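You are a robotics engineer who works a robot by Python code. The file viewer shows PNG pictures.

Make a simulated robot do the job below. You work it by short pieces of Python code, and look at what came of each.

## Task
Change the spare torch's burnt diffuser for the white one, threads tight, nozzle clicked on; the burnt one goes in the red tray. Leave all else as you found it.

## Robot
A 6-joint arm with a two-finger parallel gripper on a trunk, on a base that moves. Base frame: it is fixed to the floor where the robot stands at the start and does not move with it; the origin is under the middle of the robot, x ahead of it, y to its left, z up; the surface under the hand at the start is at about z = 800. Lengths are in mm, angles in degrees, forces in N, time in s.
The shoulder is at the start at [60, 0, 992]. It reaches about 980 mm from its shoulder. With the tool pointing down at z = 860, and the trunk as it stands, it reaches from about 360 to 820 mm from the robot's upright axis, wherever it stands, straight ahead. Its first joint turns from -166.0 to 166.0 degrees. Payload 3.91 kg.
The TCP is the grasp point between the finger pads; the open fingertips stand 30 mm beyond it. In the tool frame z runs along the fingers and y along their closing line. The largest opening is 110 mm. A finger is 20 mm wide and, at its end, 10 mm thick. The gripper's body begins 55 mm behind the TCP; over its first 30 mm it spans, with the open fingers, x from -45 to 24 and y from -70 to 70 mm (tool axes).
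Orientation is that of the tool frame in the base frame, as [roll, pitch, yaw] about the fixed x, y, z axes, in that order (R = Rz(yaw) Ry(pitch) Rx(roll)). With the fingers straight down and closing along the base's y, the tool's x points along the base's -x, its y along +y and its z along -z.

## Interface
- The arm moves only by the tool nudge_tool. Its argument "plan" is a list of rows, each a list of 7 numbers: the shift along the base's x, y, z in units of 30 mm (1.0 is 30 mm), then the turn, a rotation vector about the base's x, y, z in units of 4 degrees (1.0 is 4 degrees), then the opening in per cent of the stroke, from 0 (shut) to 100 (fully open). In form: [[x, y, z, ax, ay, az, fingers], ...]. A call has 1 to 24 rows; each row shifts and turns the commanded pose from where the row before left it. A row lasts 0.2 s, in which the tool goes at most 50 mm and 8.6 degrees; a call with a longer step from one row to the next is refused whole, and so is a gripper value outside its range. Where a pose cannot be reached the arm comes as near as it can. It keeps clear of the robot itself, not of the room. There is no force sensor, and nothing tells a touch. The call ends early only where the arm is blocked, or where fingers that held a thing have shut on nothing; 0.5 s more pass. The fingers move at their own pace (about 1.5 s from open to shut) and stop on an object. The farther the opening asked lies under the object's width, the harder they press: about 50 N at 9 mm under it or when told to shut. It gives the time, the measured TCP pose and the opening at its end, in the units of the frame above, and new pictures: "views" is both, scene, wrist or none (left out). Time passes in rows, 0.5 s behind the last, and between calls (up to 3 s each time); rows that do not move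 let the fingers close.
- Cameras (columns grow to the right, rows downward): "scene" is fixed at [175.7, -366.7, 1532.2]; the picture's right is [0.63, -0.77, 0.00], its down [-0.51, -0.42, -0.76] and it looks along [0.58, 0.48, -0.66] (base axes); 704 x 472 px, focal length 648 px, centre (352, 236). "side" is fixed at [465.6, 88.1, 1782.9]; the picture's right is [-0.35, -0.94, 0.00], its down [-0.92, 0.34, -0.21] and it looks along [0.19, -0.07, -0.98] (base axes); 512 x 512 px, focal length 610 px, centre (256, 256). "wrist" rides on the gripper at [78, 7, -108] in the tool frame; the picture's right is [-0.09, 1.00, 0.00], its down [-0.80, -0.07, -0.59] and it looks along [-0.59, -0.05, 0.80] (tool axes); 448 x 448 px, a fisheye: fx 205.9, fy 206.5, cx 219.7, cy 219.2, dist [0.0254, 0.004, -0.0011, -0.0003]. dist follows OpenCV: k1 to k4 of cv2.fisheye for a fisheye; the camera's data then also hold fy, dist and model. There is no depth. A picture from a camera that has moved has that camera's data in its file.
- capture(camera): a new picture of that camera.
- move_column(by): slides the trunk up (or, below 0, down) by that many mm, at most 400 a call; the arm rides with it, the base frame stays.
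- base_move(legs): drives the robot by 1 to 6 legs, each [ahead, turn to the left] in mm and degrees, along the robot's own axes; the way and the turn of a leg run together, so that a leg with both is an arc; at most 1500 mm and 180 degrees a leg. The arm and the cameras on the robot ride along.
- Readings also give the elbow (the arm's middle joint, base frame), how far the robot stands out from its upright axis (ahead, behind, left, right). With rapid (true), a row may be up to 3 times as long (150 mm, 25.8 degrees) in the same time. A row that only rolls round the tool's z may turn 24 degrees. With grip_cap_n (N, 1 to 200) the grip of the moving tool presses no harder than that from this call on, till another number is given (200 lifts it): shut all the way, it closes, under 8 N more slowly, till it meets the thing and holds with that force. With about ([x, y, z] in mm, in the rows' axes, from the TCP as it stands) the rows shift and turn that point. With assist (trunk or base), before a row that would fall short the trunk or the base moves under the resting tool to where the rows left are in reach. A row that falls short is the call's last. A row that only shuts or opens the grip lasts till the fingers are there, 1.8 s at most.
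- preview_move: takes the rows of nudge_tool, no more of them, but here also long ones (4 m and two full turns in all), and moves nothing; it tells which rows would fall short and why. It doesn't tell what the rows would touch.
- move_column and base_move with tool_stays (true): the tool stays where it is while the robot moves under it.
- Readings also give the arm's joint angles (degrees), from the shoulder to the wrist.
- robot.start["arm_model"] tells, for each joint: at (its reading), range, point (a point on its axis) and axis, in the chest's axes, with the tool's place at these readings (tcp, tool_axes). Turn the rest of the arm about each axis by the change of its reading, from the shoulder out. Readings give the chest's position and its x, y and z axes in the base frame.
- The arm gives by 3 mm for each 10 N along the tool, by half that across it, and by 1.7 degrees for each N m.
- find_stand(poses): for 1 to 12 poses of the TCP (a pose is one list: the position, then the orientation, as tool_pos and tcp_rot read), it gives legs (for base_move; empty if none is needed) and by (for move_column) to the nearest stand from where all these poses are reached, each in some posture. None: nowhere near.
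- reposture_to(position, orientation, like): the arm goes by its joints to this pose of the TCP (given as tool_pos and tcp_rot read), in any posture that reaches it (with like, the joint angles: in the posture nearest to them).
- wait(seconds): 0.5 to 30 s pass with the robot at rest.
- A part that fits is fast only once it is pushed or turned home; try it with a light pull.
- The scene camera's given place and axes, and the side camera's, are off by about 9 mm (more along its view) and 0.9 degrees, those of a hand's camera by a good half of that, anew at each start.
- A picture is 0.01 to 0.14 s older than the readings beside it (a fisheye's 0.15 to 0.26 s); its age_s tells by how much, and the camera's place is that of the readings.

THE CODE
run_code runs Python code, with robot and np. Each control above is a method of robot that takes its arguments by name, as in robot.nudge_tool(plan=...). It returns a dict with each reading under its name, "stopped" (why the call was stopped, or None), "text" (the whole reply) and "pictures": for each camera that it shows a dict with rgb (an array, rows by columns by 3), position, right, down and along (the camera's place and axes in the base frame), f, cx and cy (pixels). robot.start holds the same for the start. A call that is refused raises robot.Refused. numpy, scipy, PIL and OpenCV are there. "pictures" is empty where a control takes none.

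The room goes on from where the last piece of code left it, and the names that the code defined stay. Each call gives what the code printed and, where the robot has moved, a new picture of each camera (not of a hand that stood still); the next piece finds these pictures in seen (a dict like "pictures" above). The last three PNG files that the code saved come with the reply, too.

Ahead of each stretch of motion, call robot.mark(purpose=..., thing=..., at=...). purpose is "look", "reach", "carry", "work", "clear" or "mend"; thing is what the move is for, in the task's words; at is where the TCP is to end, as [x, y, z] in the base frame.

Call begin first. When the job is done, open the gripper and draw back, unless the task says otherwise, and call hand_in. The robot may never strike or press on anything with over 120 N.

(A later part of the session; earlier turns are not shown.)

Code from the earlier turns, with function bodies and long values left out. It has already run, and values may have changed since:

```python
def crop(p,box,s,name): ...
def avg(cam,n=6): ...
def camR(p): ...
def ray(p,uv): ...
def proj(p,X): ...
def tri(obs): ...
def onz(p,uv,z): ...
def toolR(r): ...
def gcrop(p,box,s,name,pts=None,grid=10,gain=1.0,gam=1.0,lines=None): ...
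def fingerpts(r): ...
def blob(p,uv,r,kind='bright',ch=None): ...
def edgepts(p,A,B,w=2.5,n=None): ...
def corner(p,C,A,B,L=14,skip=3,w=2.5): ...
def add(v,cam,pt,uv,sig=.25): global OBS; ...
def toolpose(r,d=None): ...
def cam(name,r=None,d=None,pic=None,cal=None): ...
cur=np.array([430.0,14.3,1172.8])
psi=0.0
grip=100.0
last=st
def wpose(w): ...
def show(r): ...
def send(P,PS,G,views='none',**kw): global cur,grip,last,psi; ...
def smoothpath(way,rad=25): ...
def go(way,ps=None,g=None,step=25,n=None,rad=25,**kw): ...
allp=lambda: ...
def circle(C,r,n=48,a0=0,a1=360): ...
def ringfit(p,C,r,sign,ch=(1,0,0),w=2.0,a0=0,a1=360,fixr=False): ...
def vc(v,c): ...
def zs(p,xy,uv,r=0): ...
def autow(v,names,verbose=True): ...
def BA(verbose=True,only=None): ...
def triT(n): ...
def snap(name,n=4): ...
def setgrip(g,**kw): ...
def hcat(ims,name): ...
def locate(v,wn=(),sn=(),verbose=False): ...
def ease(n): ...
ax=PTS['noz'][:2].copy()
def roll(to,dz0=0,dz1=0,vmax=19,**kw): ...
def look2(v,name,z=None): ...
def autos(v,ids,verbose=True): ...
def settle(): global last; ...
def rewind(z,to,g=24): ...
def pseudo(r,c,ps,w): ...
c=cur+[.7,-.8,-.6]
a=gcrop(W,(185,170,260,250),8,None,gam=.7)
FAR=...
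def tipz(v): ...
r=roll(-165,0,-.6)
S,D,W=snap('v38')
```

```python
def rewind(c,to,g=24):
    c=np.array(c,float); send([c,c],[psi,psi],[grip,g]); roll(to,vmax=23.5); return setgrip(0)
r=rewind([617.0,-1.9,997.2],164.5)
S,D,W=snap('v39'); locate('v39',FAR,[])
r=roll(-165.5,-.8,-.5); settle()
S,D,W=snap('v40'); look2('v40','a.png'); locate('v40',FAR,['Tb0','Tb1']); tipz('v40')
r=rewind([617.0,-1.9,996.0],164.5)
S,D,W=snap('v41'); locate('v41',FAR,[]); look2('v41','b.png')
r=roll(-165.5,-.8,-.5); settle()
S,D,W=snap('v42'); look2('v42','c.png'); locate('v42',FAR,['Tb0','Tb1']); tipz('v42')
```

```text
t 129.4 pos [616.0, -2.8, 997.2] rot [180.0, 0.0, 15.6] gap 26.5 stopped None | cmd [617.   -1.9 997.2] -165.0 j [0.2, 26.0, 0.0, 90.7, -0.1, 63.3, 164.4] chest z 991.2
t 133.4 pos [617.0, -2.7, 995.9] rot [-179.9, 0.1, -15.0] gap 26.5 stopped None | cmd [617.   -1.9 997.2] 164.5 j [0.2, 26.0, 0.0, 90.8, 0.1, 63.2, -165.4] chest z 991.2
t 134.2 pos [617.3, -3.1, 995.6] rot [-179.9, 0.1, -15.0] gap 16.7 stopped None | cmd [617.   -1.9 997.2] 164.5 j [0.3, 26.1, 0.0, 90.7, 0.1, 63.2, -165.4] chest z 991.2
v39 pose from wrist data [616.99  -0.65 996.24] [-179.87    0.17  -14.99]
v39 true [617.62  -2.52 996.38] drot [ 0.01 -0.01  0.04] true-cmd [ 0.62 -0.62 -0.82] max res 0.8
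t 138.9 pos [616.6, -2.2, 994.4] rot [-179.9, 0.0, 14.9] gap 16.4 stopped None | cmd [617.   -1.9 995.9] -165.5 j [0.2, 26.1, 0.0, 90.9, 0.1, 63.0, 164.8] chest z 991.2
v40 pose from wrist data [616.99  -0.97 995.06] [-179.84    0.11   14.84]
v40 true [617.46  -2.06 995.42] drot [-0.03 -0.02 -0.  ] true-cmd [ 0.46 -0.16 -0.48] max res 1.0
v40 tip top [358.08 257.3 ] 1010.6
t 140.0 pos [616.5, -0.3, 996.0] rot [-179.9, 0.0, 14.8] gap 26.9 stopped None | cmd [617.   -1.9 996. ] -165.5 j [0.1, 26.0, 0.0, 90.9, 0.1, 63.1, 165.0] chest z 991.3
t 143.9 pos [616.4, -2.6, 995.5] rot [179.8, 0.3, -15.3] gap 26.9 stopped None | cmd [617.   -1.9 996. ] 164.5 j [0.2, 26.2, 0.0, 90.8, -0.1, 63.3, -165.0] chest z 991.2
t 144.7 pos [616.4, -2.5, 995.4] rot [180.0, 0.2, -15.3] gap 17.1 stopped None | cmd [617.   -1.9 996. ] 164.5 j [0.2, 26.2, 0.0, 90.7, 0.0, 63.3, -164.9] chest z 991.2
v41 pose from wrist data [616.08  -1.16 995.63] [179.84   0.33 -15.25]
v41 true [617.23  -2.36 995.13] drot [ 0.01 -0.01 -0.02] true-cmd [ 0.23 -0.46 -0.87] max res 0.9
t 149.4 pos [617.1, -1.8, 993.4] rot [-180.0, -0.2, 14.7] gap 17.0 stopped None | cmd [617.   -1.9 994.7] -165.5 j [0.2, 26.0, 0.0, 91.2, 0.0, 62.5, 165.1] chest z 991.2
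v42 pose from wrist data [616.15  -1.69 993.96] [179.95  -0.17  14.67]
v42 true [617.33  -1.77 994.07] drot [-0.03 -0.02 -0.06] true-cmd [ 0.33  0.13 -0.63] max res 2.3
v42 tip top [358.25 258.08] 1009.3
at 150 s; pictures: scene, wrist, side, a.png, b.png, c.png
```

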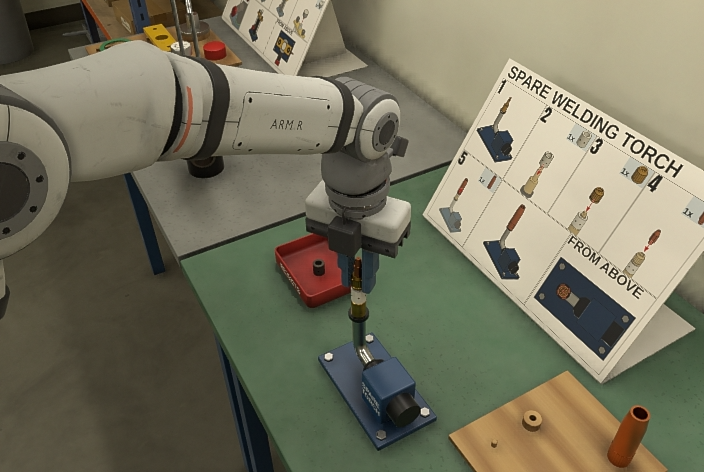

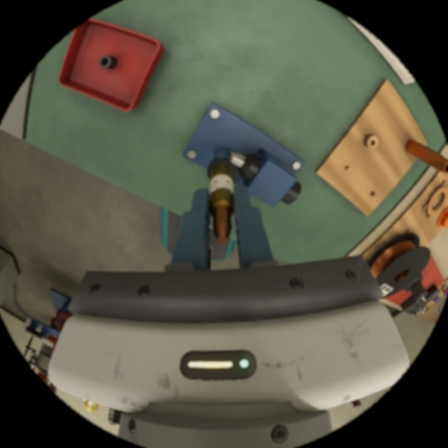

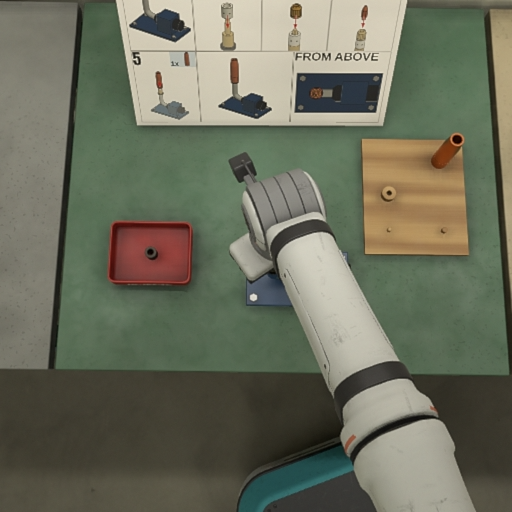

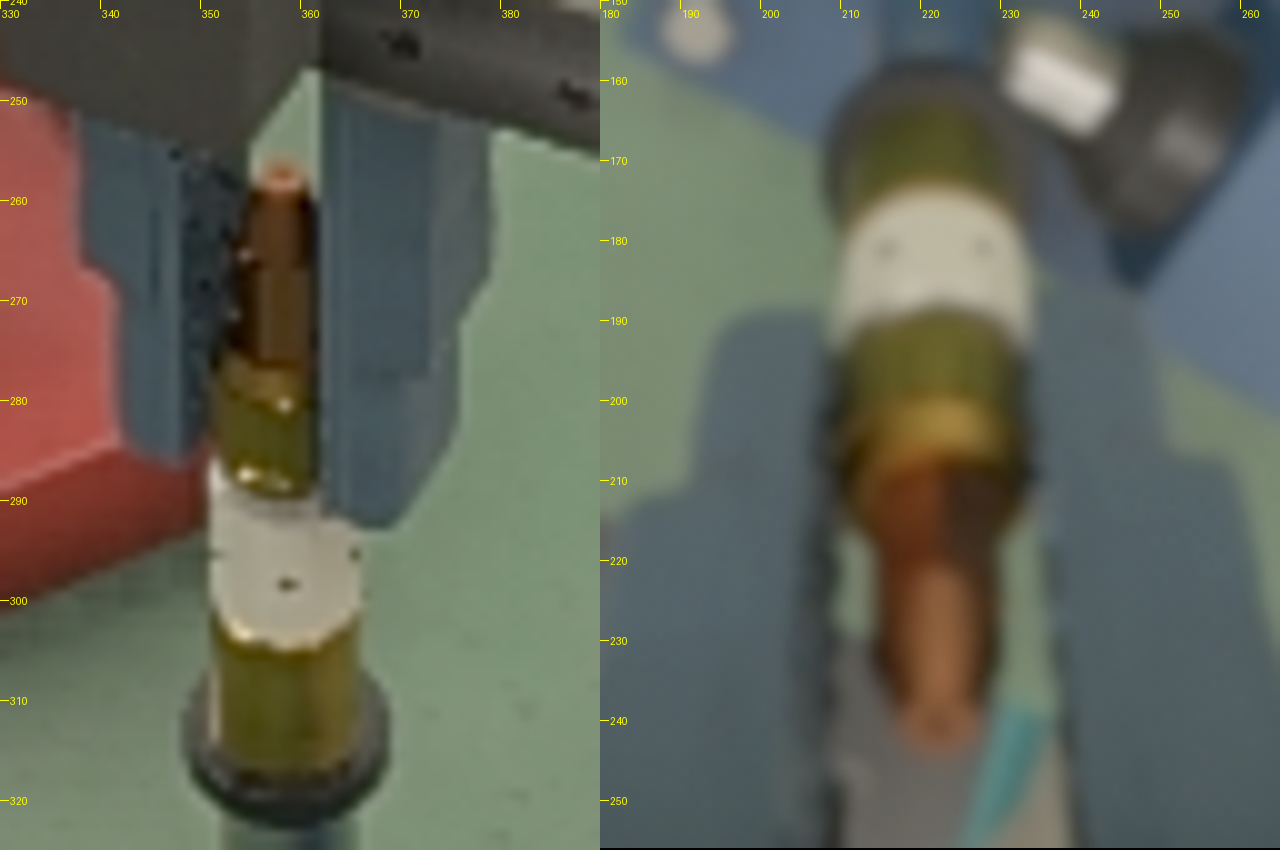

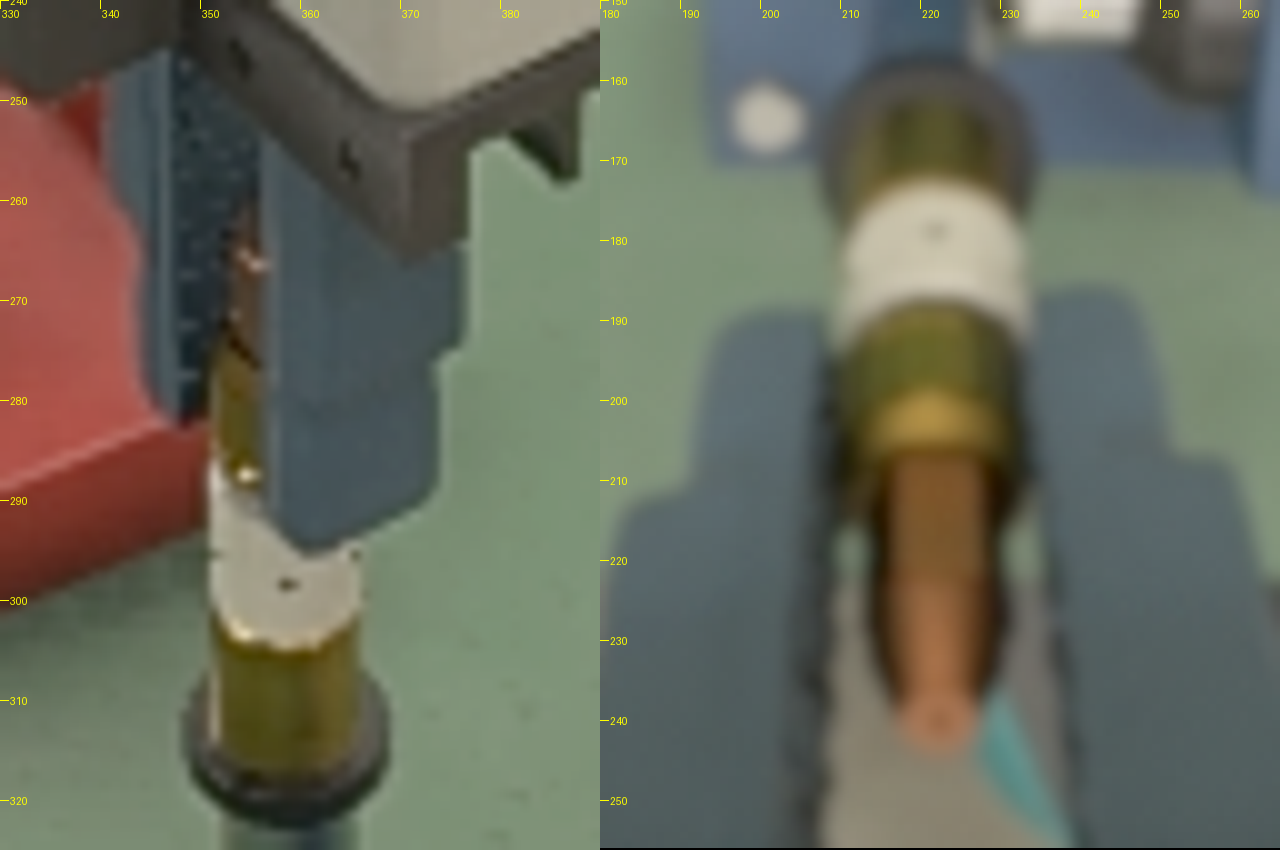

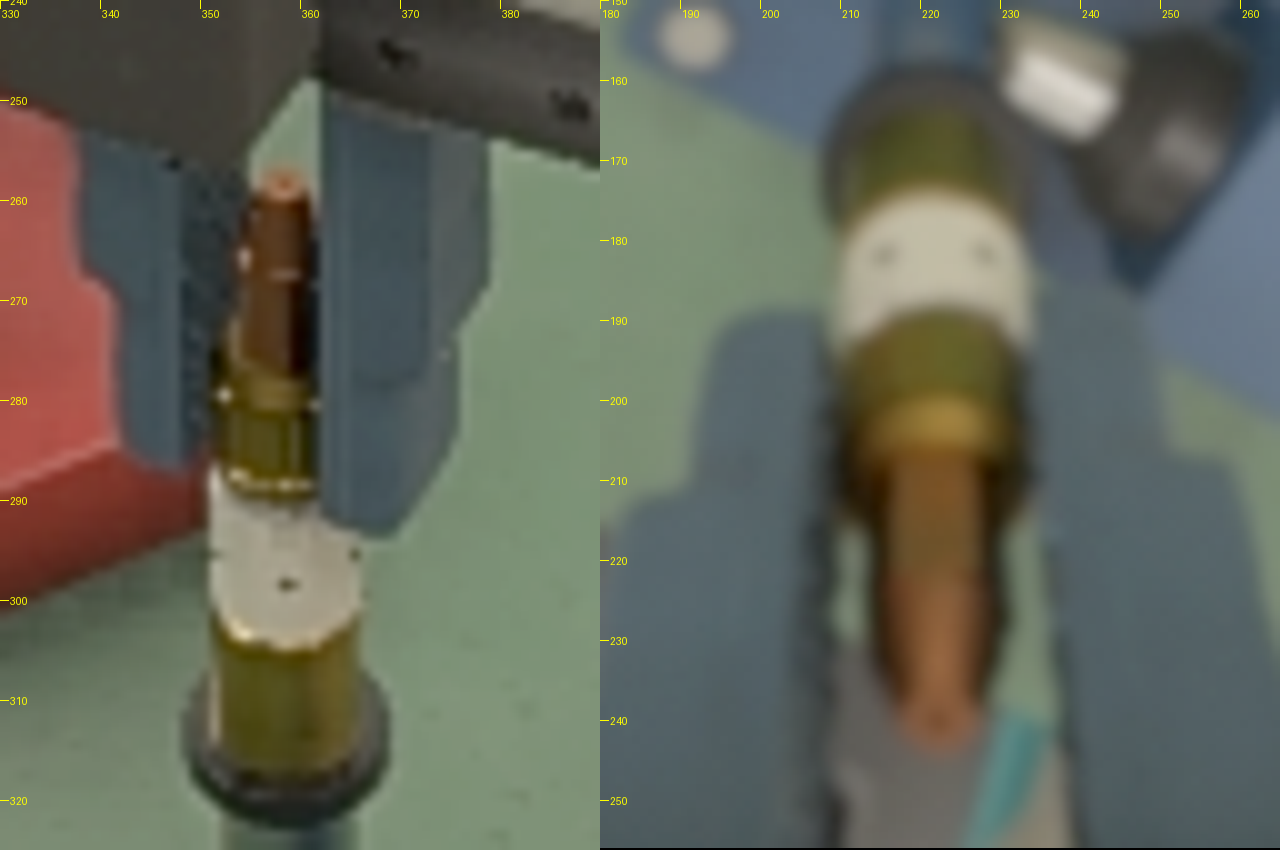

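```python
r=rewind([617.0,-1.9,995.3],164.5)
S,D,W=snap('v43'); locate('v43',FAR,[]); look2('v43','a.png')
r=roll(-165.5,-.8,-.4); settle()
S,D,W=snap('v44'); look2('v44','b.png'); locate('v44',FAR,['Tb0','Tb1']); tipz('v44')
```

```text
t 150.7 pos [617.3, -2.0, 993.8] rot [179.9, -0.3, 14.7] gap 26.5 stopped None | cmd [617.   -1.9 995.3] -165.5 j [0.2, 26.0, 0.0, 91.1, 0.0, 62.6, 165.1] chest z 991.2
t 154.8 pos [617.5, -1.3, 996.3] rot [179.8, 0.0, -15.1] gap 26.5 stopped None | cmd [617.   -1.9 995.3] 164.5 j [0.2, 26.1, 0.0, 90.8, -0.1, 63.2, -165.0] chest z 991.2
t 155.5 pos [617.6, -1.5, 996.2] rot [179.8, 0.0, -15.0] gap 17.1 stopped None | cmd [617.   -1.9 995.3] 164.5 j [0.2, 26.2, 0.0, 90.7, -0.1, 63.2, -165.1] chest z 991.2
v43 pose from wrist data [616.03  -0.69 995.44] [179.82   0.19 -15.08]
v43 true [617.26  -2.21 995.2 ] drot [ 0.01 -0.01 -0.  ] true-cmd [ 0.26 -0.31 -0.1 ] max res 0.8
t 160.1 pos [617.4, -2.9, 994.6] rot [180.0, 0.0, 14.7] gap 17.0 stopped None | cmd [617.   -1.9 994.1] -165.5 j [0.2, 26.1, 0.0, 91.1, 0.0, 62.7, 165.0] chest z 991.2
v44 pose from wrist data [615.86  -2.43 994.26] [-179.92   -0.03   14.75]
v44 true [617.39  -2.01 994.04] drot [-0.06 -0.06 -0.01] true-cmd [ 0.39 -0.11 -0.06] max res 0.9
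v44 tip top [358.41 258.75] 1008.2
at 161 s; pictures: scene, wrist, side, a.png, b.png
```

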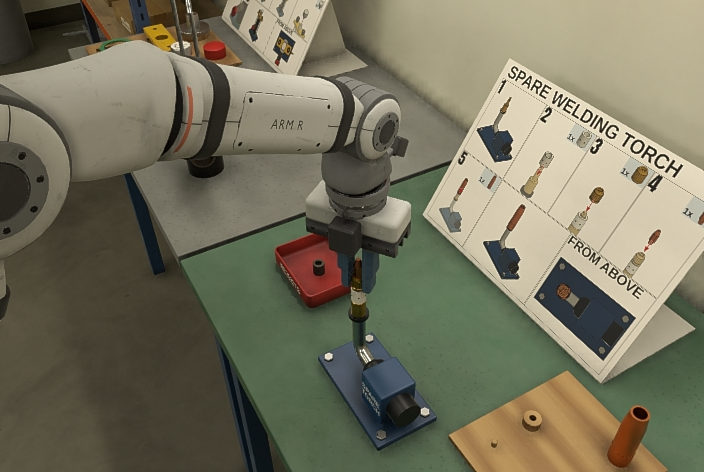

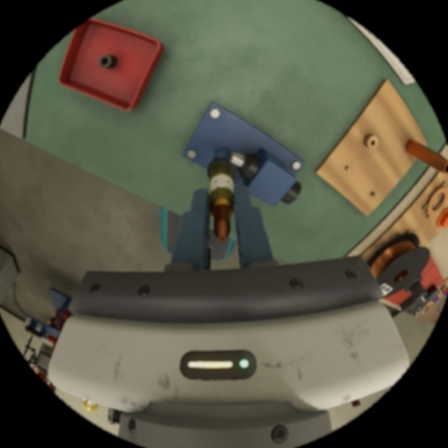

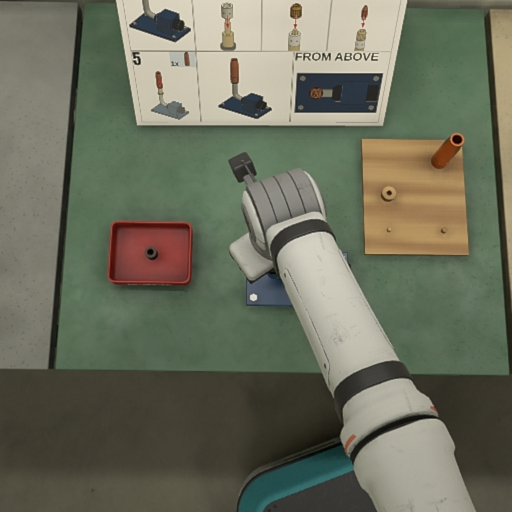

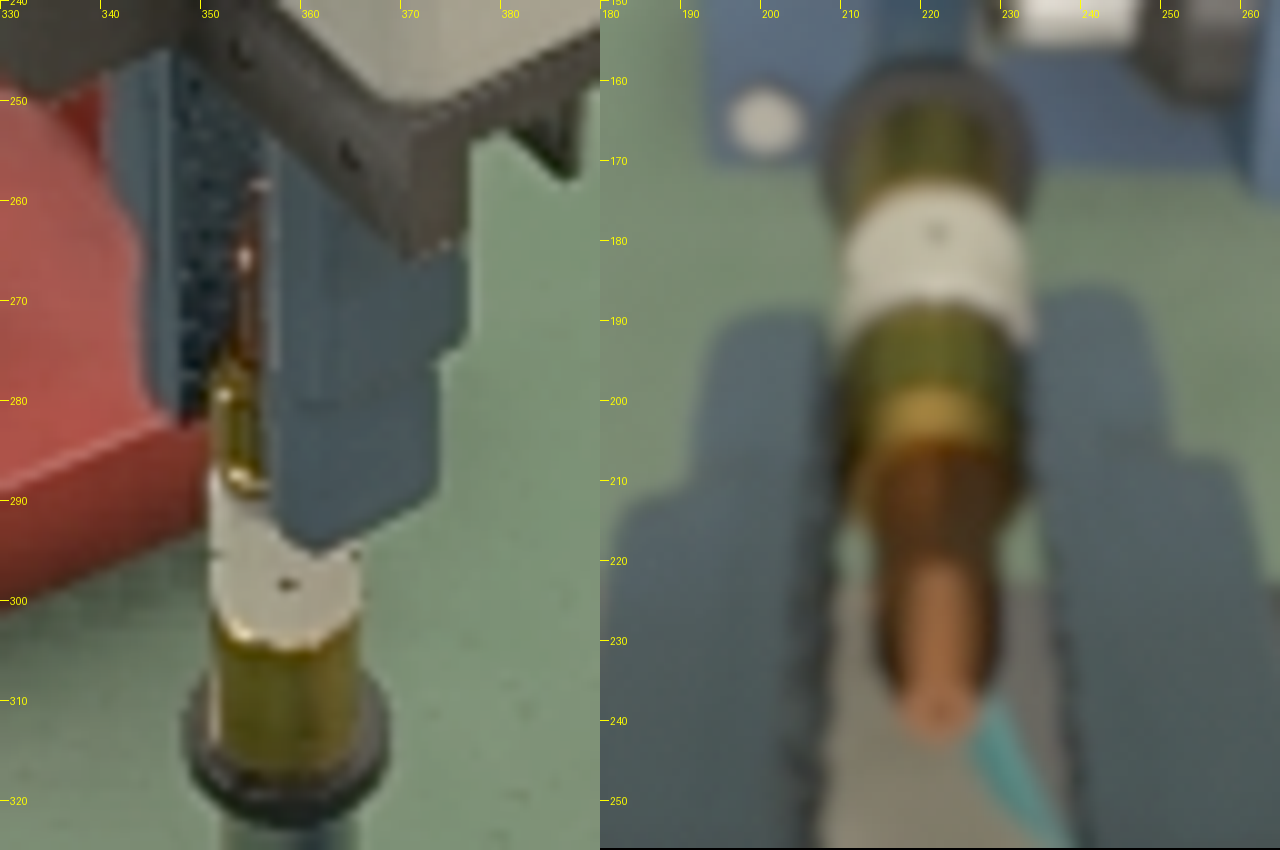

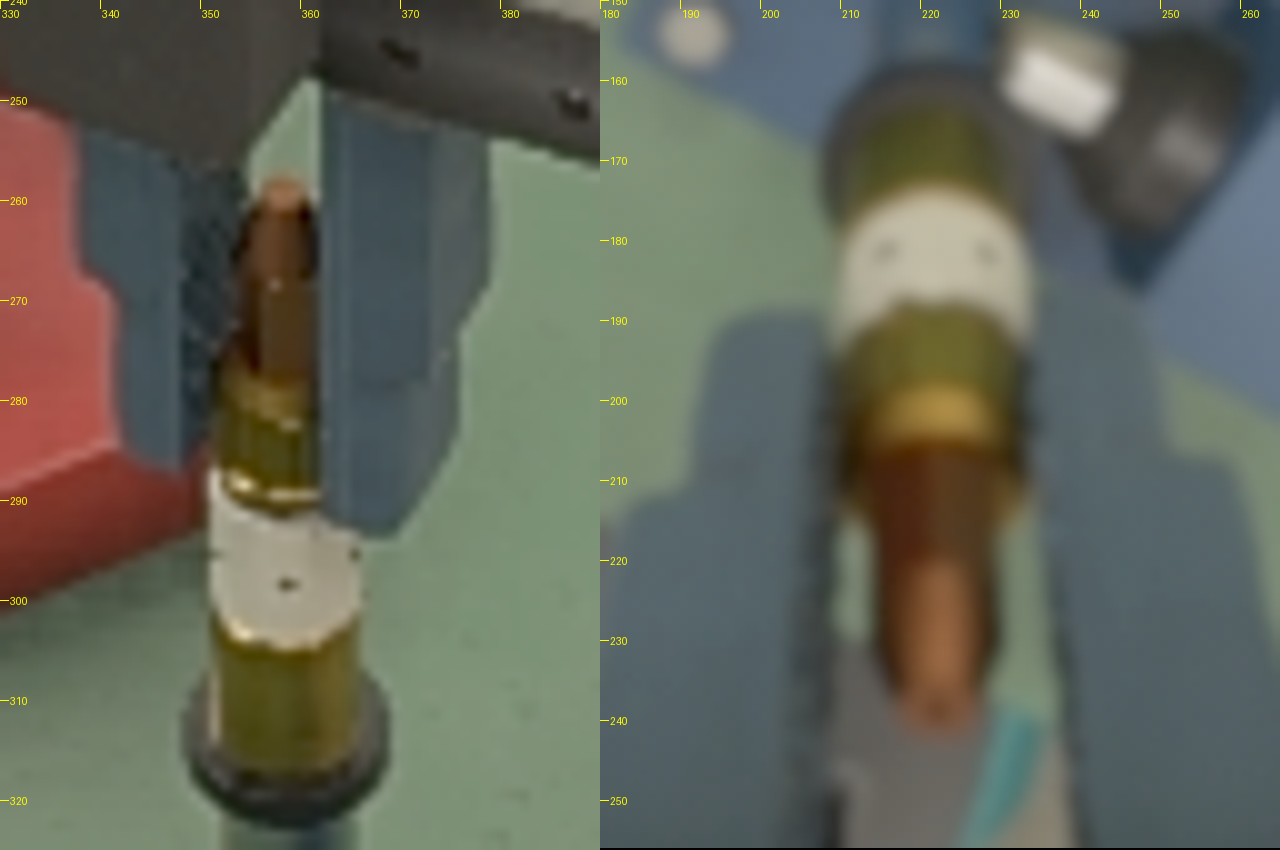

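```python
r=rewind([617.0,-1.9,994.1],164.5)
S,D,W=snap('v45'); locate('v45',FAR,[]); look2('v45','a.png')
r=roll(20,-.4,0,vmax=15); settle(); show(last)
S,D,W=snap('v46'); look2('v46','b.png'); locate('v46',['b1','b4','b2','c0','c1','sock'],[]); tipz('v46')
```

```text
t 161.8 pos [617.6, -2.9, 994.3] rot [180.0, 0.0, 14.7] gap 26.0 stopped None | cmd [617.   -1.9 994.1] -165.5 j [0.2, 26.1, 0.0, 91.1, 0.0, 62.7, 164.9] chest z 991.2
t 165.9 pos [617.8, -1.8, 992.8] rot [180.0, 0.1, -15.0] gap 26.0 stopped None | cmd [617.   -1.9 994.1] 164.5 j [0.3, 26.2, 0.0, 91.0, 0.1, 62.9, -165.2] chest z 991.2
t 166.6 pos [618.0, -1.7, 993.3] rot [180.0, 0.1, -15.0] gap 17.1 stopped None | cmd [617.   -1.9 994.1] 164.5 j [0.3, 26.3, 0.0, 90.8, 0.0, 63.0, -165.2] chest z 991.2
v45 pose from wrist data [618.47  -2.24 993.41] [179.93   0.16 -15.13]
v45 true [617.71  -2.25 993.49] drot [-0.   -0.01 -0.04] true-cmd [ 0.71 -0.35 -0.61] max res 0.9
t 169.6 pos [617.8, -1.3, 992.8] rot [-179.9, 0.0, -159.5] gap 16.7 stopped None | cmd [617.   -1.9 993.7] 20.0 j [0.2, 26.2, 0.0, 91.0, -0.1, 62.7, -20.6] chest z 991.2
t 170.1 pos [617.8, -1.3, 992.8] rot [-180.0, 0.0, -159.6] gap 16.7 stopped None | cmd [617.   -1.9 993.7] 20.0 j [0.2, 26.2, 0.0, 91.0, -0.1, 62.7, -20.5] chest z 991.2
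v46 pose from wrist data [618.83  -2.56 992.67] [-179.87    0.19 -159.68]
v46 true [616.99  -1.98 993.65] drot [-0.05  0.02  0.03] true-cmd [-0.01 -0.08 -0.05] max res 31.5
v46 tip top [358.21 259.23] 1007.45
at 170 s; pictures: scene, wrist, side, a.png, b.png
```

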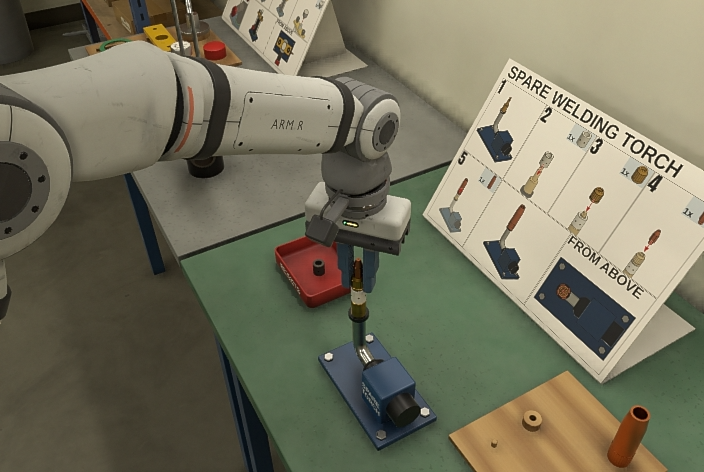

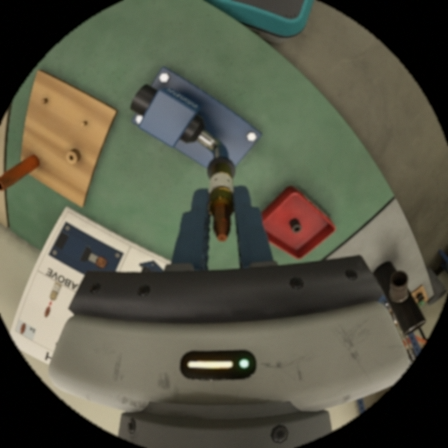

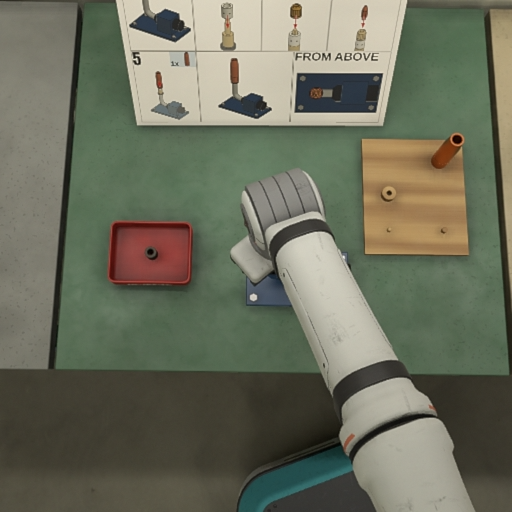

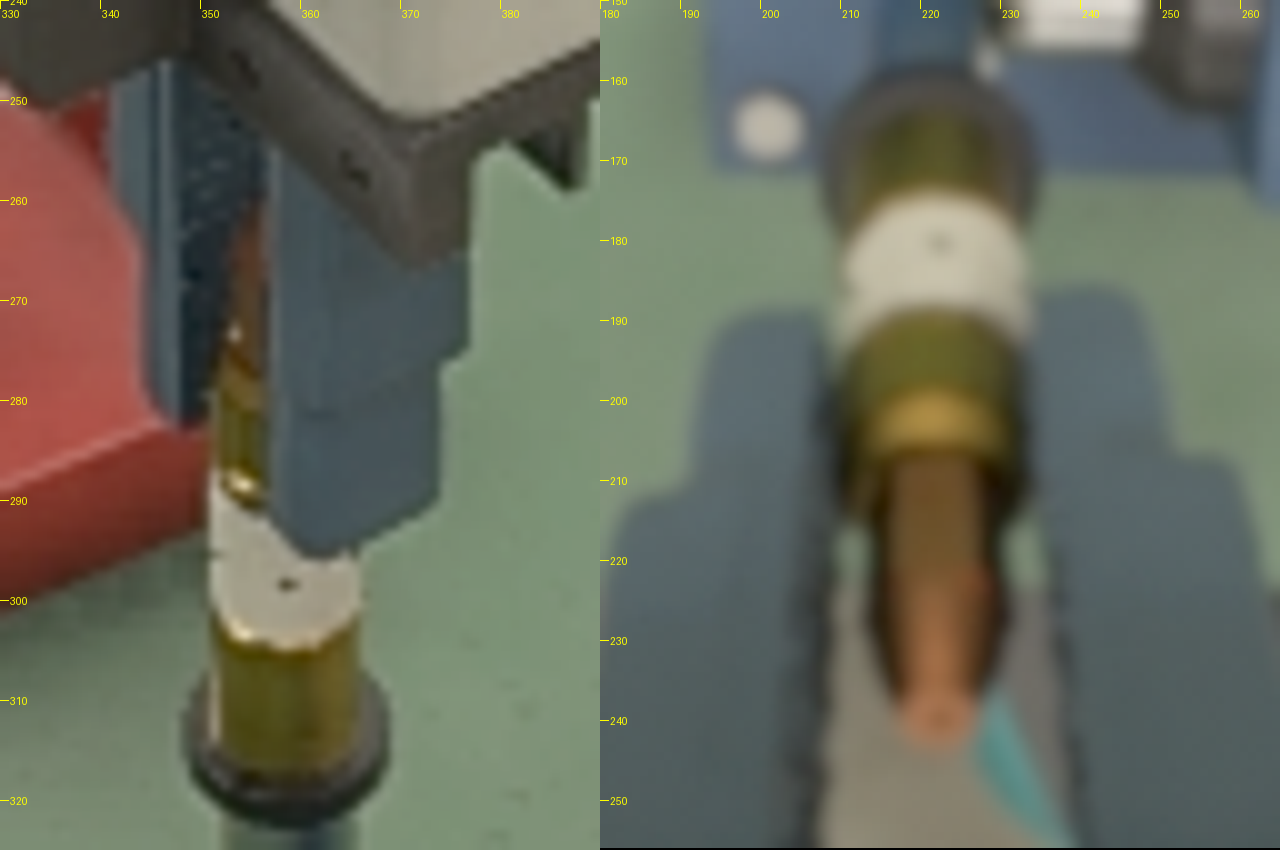

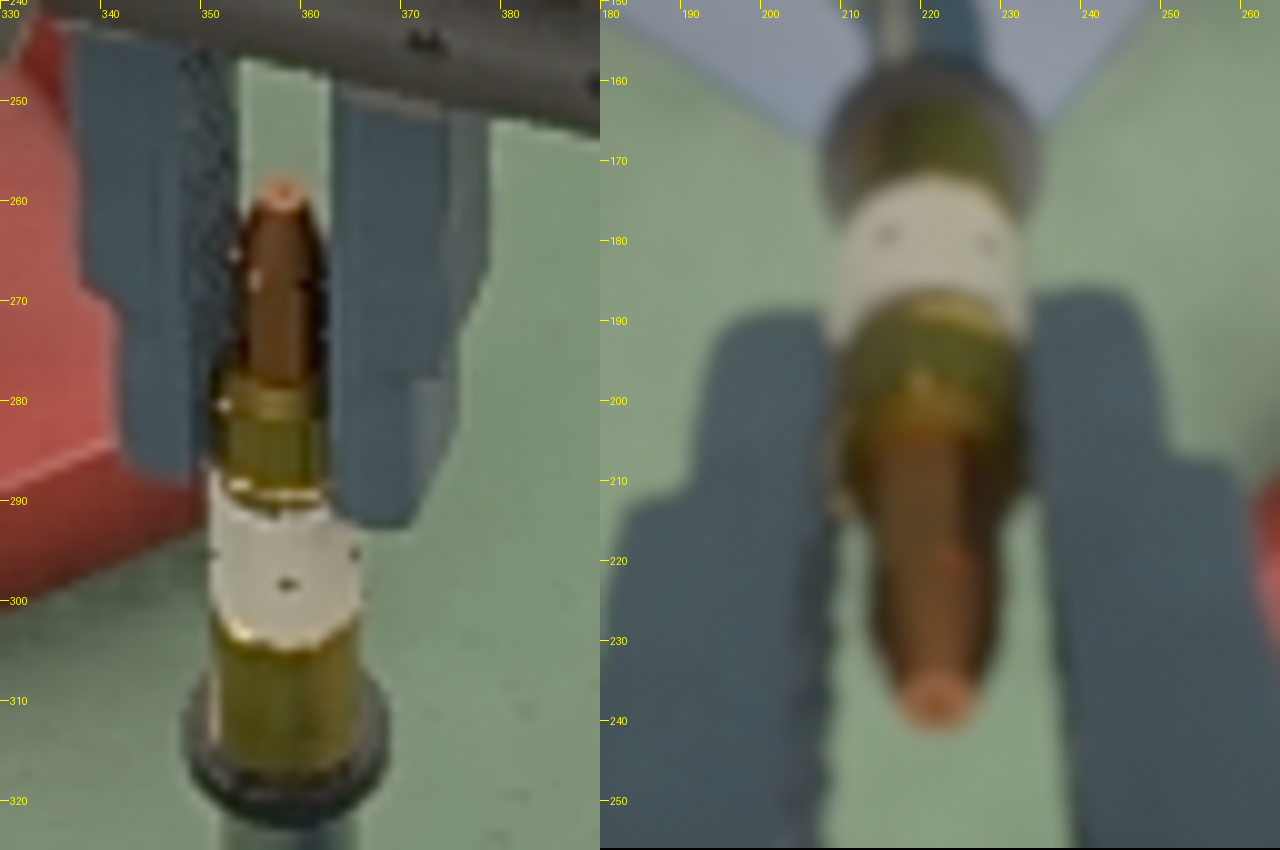

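```python
r=roll(-6); settle(); show(last)
S,D,W=snap('v47'); look2('v47','a.png'); tipz('v47')
hcat([gcrop(vc(v,'scene'),(346,252,372,308),16,None,gam=.6) for v in('v9','v46','v47')],'b.png')
```

```text
t 171.2 pos [617.7, -2.3, 992.7] rot [-179.9, 0.0, 174.8] gap 17.3 stopped None | cmd [617.   -1.9 993.7] -6.0 j [0.1, 26.3, 0.0, 90.9, -0.3, 62.8, 5.2] chest z 991.2
t 171.7 pos [617.6, -2.3, 992.7] rot [-179.8, 0.1, 174.6] gap 17.2 stopped None | cmd [617.   -1.9 993.7] -6.0 j [0.1, 26.3, 0.0, 90.9, -0.3, 62.8, 5.5] chest z 991.2
v47 pose from wrist data [617.76  -1.42 992.18] [-179.85    0.12  174.42]
v47 tip top [356.45 264.8 ] 998.35
at 172 s; pictures: scene, wrist, side, a.png, b.png
```

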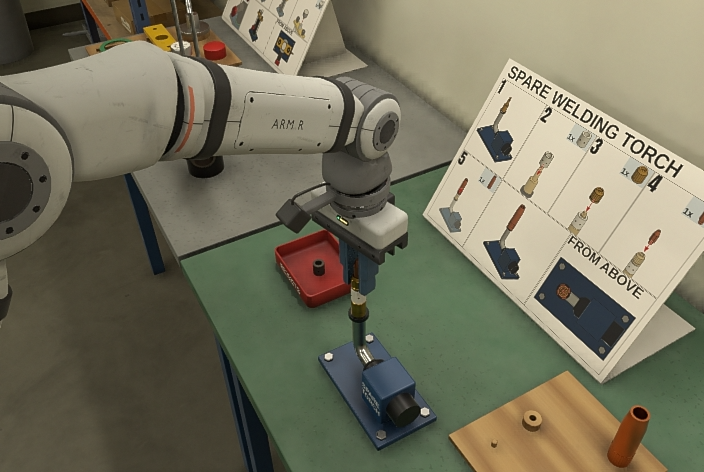

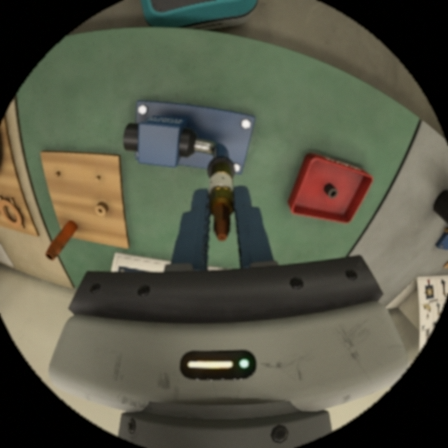

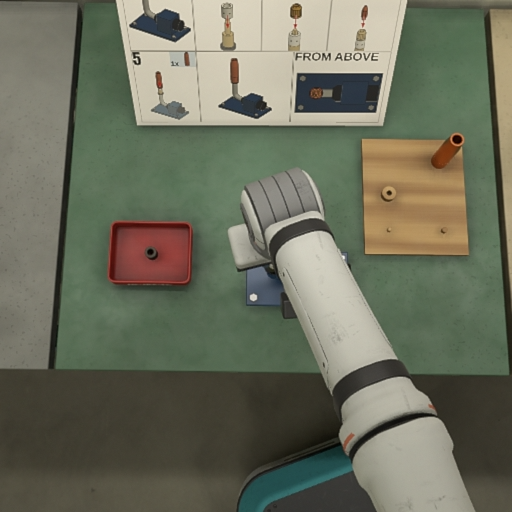

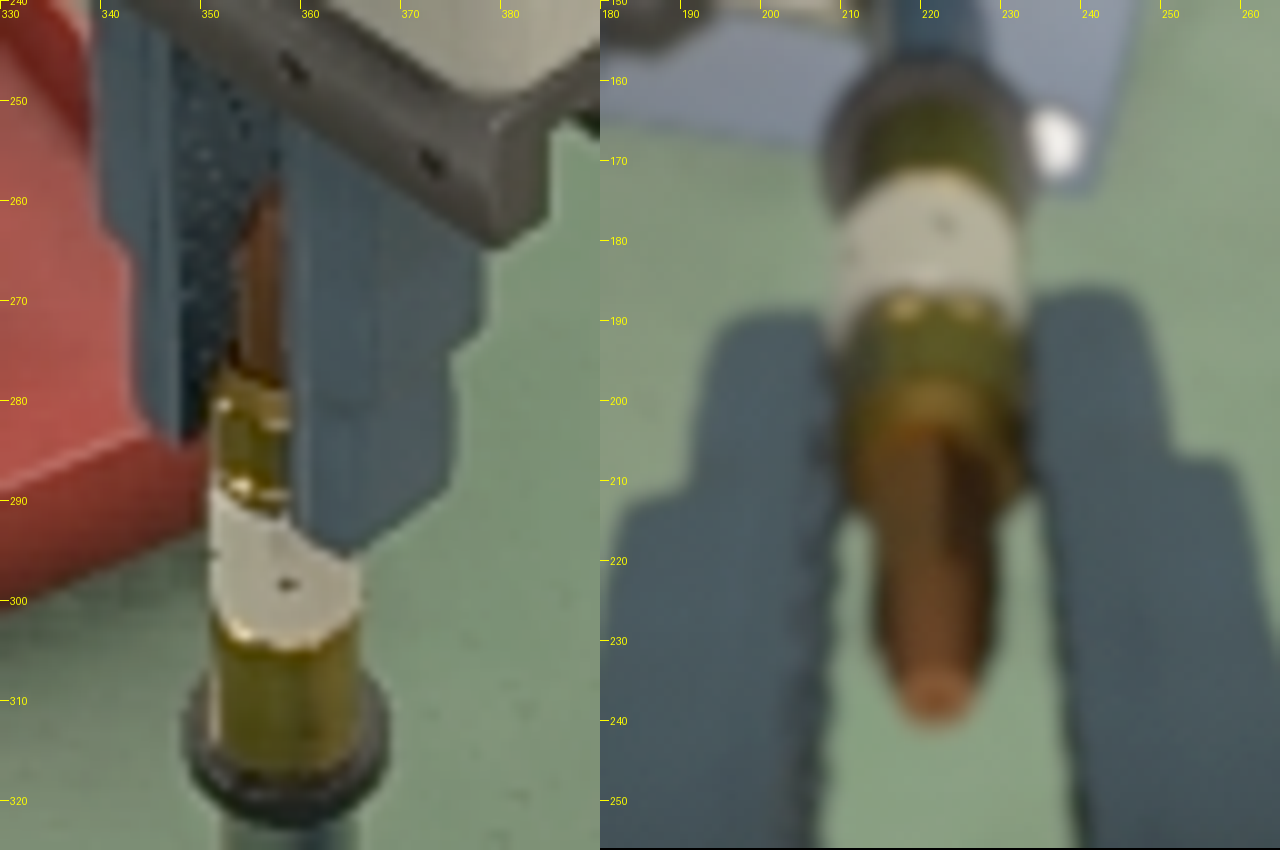

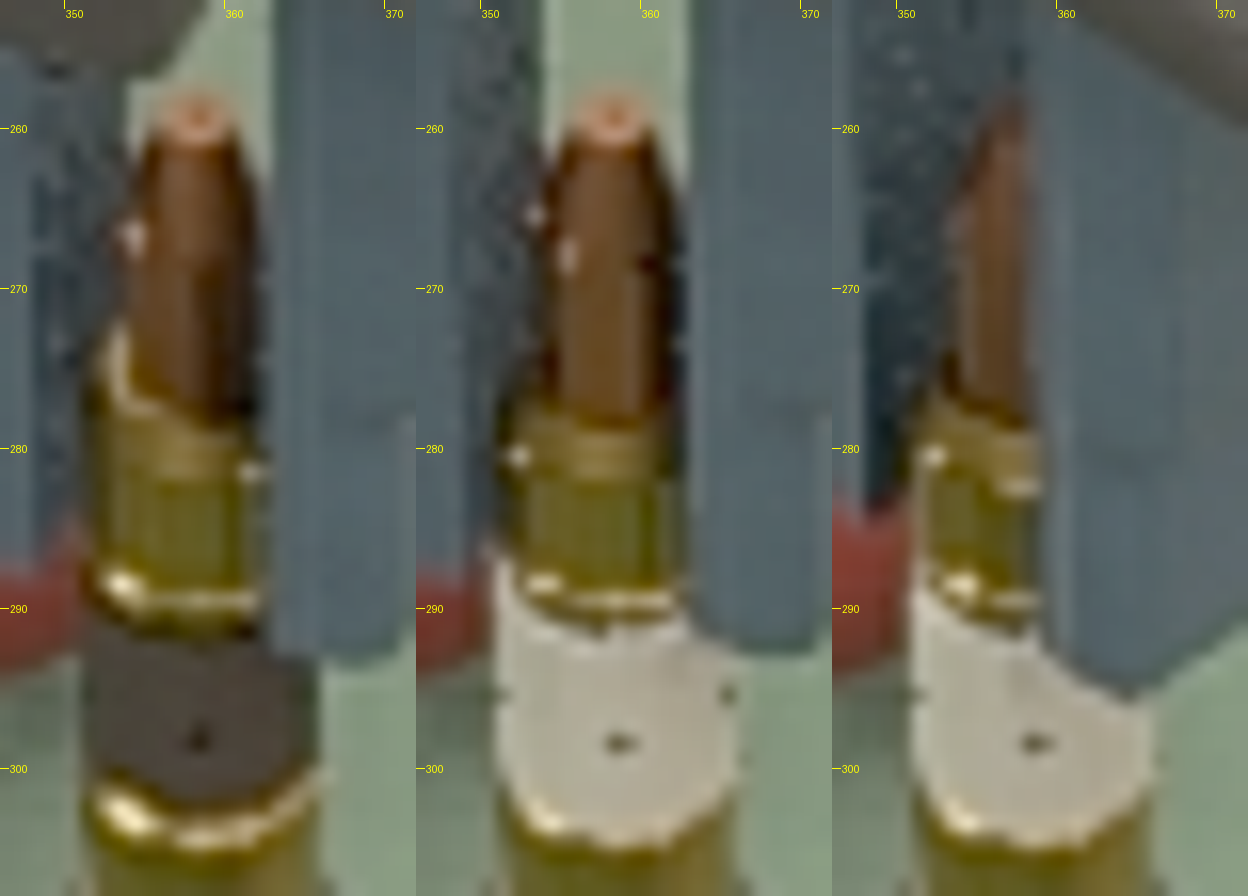

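```python
def hexprof(v):
    W=vc(v,'wrist'); g=W['rgb'].astype(float)[...,0]
    pr=g[208:217,210:235].mean(0); return pr
for v in('v9','v10','v43','v44','v45','v46','v47'):
    print(v,np.round(hexprof(v)).astype(int))
hcat([gcrop(vc(v,'wrist'),(205,180,240,246),12,None,gam=.6,gain=1.3) for v in('v45','v46','v47')],'a.png')
```

```text
v9 [42 50 53 46 34 27 36 55 73 84 87 87 86 86 85 83 75 61 48 46 55 63 67 69 66]
v10 [34 41 44 37 27 23 33 53 70 80 83 82 82 82 81 79 71 54 36 24 24 32 43 52 55]
v43 [35 49 59 58 52 48 49 52 55 58 59 56 50 43 40 39 38 38 36 34 34 37 44 50 52]
v44 [40 44 46 42 39 38 40 42 44 46 49 53 55 55 53 51 49 49 50 56 62 64 65 66 64]
v45 [28 34 38 35 28 28 41 58 68 72 73 73 74 74 73 67 54 37 21 16 18 24 33 43 50]
v46 [50 48 41 36 38 46 53 56 57 59 59 60 60 57 47 34 26 24 24 26 33 43 53 58 56]
v47 [38 46 51 51 51 52 53 54 56 56 56 53 45 35 28 25 24 24 27 36 48 58 63 62 54]
at 172 s; pictures: a.png
```

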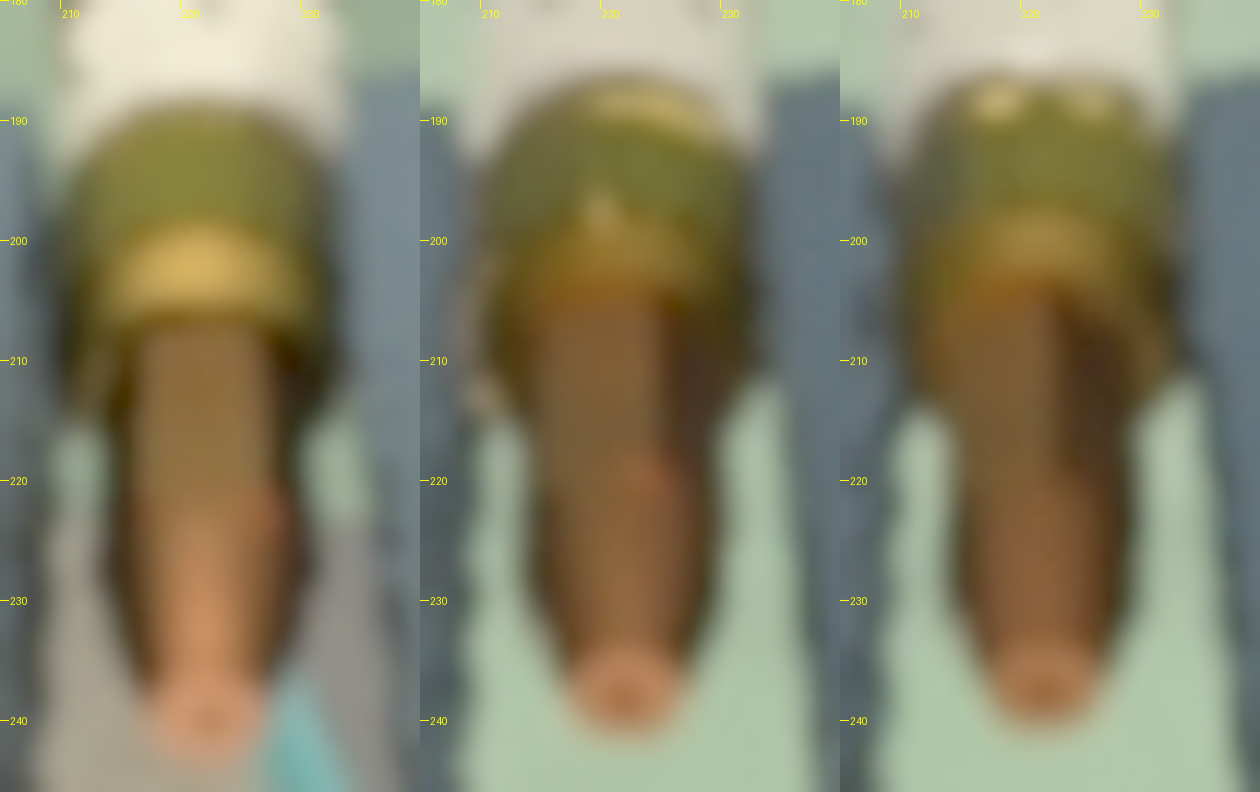

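```python
r=roll(-36); settle(); show(last)
S,D,W=snap('v48',6)
for v in('v46','v47','v48'):
    print(v,np.round(hexprof(v)).astype(int))
hcat([gcrop(vc(v,'wrist'),(205,170,240,246),12,None,gam=.6,gain=1.3) for v in('v46','v47','v48')],'a.png')
```

```text
t 173.1 pos [617.0, -2.6, 993.6] rot [-179.9, 0.2, 144.5] gap 16.8 stopped None | cmd [617.   -1.9 993.7] -36.0 j [0.1, 26.2, 0.0, 91.1, -0.3, 62.7, 35.4] chest z 991.3
t 173.6 pos [617.0, -2.6, 993.6] rot [-179.8, 0.2, 144.4] gap 16.8 stopped None | cmd [617.   -1.9 993.7] -36.0 j [0.1, 26.1, 0.0, 91.1, -0.3, 62.7, 35.6] chest z 991.2
v48 pose from wrist data [617.3   -1.76 992.12] [-179.81    0.14  144.27]
v46 [50 48 41 36 38 46 53 56 57 59 59 60 60 57 47 34 26 24 24 26 33 43 53 58 56]
v47 [38 46 51 51 51 52 53 54 56 56 56 53 45 35 28 25 24 24 27 36 48 58 63 62 54]
v48 [28 32 31 25 22 22 31 46 60 68 70 71 72 72 72 71 65 52 38 32 37 48 58 61 54]
at 174 s; pictures: scene, wrist, side, a.png
```

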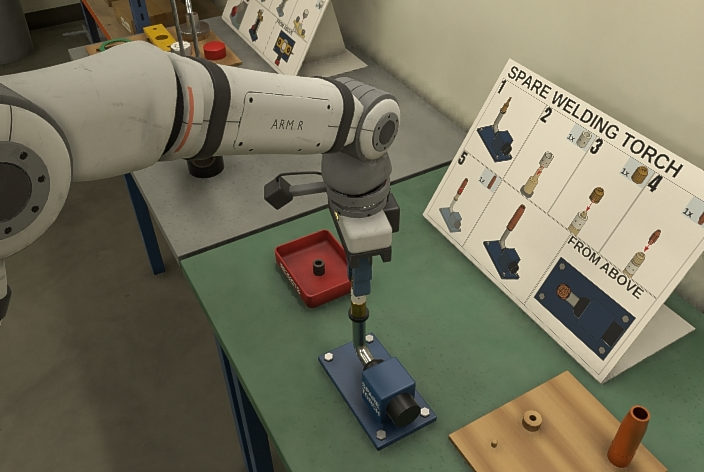

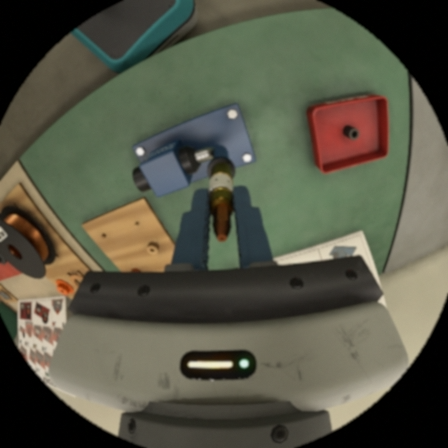

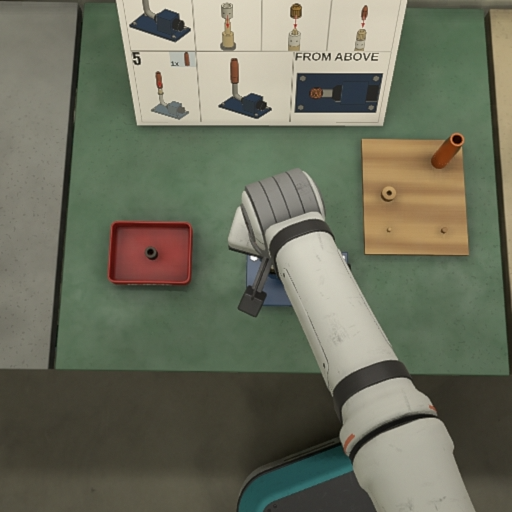

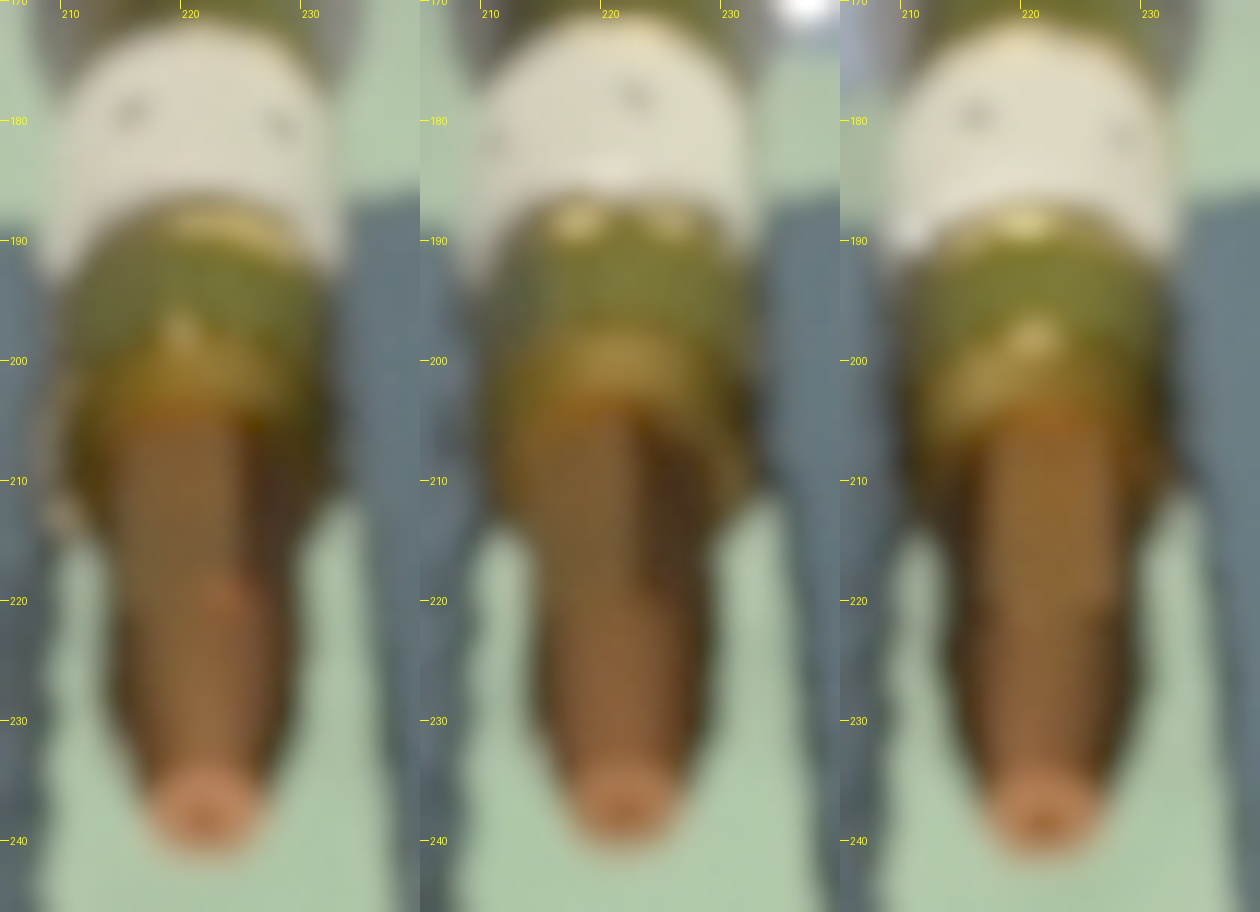

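```python
robot.mark(purpose='reach',thing='contact tip',at=[617,-2.2,1014.5])
r=setgrip(22)
r=go([616.9,-2.1,1014.8],ps=-15.5,n=4)
r=setgrip(0)
S,D,W=snap('v49',6); look2('v49','a.png')
if 7<r['finger_gap']<12:
    robot.mark(purpose='work',thing='contact tip',at=[617,-2.2,1014.5])
    r=roll(-37); settle(); show(last)
    S,D,W=snap('v50',6); look2('v50','b.png')
```

```text
t 174.1 pos [617.1, -2.5, 993.3] rot [-179.9, 0.2, 144.4] gap 23.7 stopped None | cmd [617.   -1.9 993.7] -36.0 j [0.1, 26.2, 0.0, 91.1, -0.2, 62.6, 35.6] chest z 991.2
t 175.3 pos [618.5, -2.4, 1013.9] rot [-179.9, 0.1, 164.8] gap 23.7 stopped None | cmd [ 616.9   -2.1 1014.8] -15.5 j [0.2, 25.2, 0.0, 89.2, -0.2, 65.5, 15.1] chest z 991.2
t 176.1 pos [618.6, -2.5, 1013.6] rot [-179.9, 0.1, 164.8] gap 10.4 stopped None | cmd [ 616.9   -2.1 1014.8] -15.5 j [0.2, 25.2, 0.0, 89.2, -0.2, 65.5, 15.1] chest z 991.2
v49 pose from wrist data [ 617.72   -1.49 1014.3 ] [-179.8     0.2   164.78]
t 177.3 pos [618.4, -2.8, 1013.6] rot [-179.9, 0.1, 143.1] gap 10.4 stopped None | cmd [ 616.9   -2.1 1014.8] -37.0 j [0.2, 25.2, 0.0, 89.2, -0.2, 65.6, 36.7] chest z 991.3
t 177.8 pos [618.4, -2.8, 1013.6] rot [-179.9, 0.1, 143.0] gap 10.4 stopped None | cmd [ 616.9   -2.1 1014.8] -37.0 j [0.2, 25.2, 0.0, 89.2, -0.2, 65.6, 36.9] chest z 991.2
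v50 pose from wrist data [ 617.93   -3.32 1013.34] [-179.92    0.17  143.03]
at 178 s; pictures: scene, wrist, side, a.png, b.png
```

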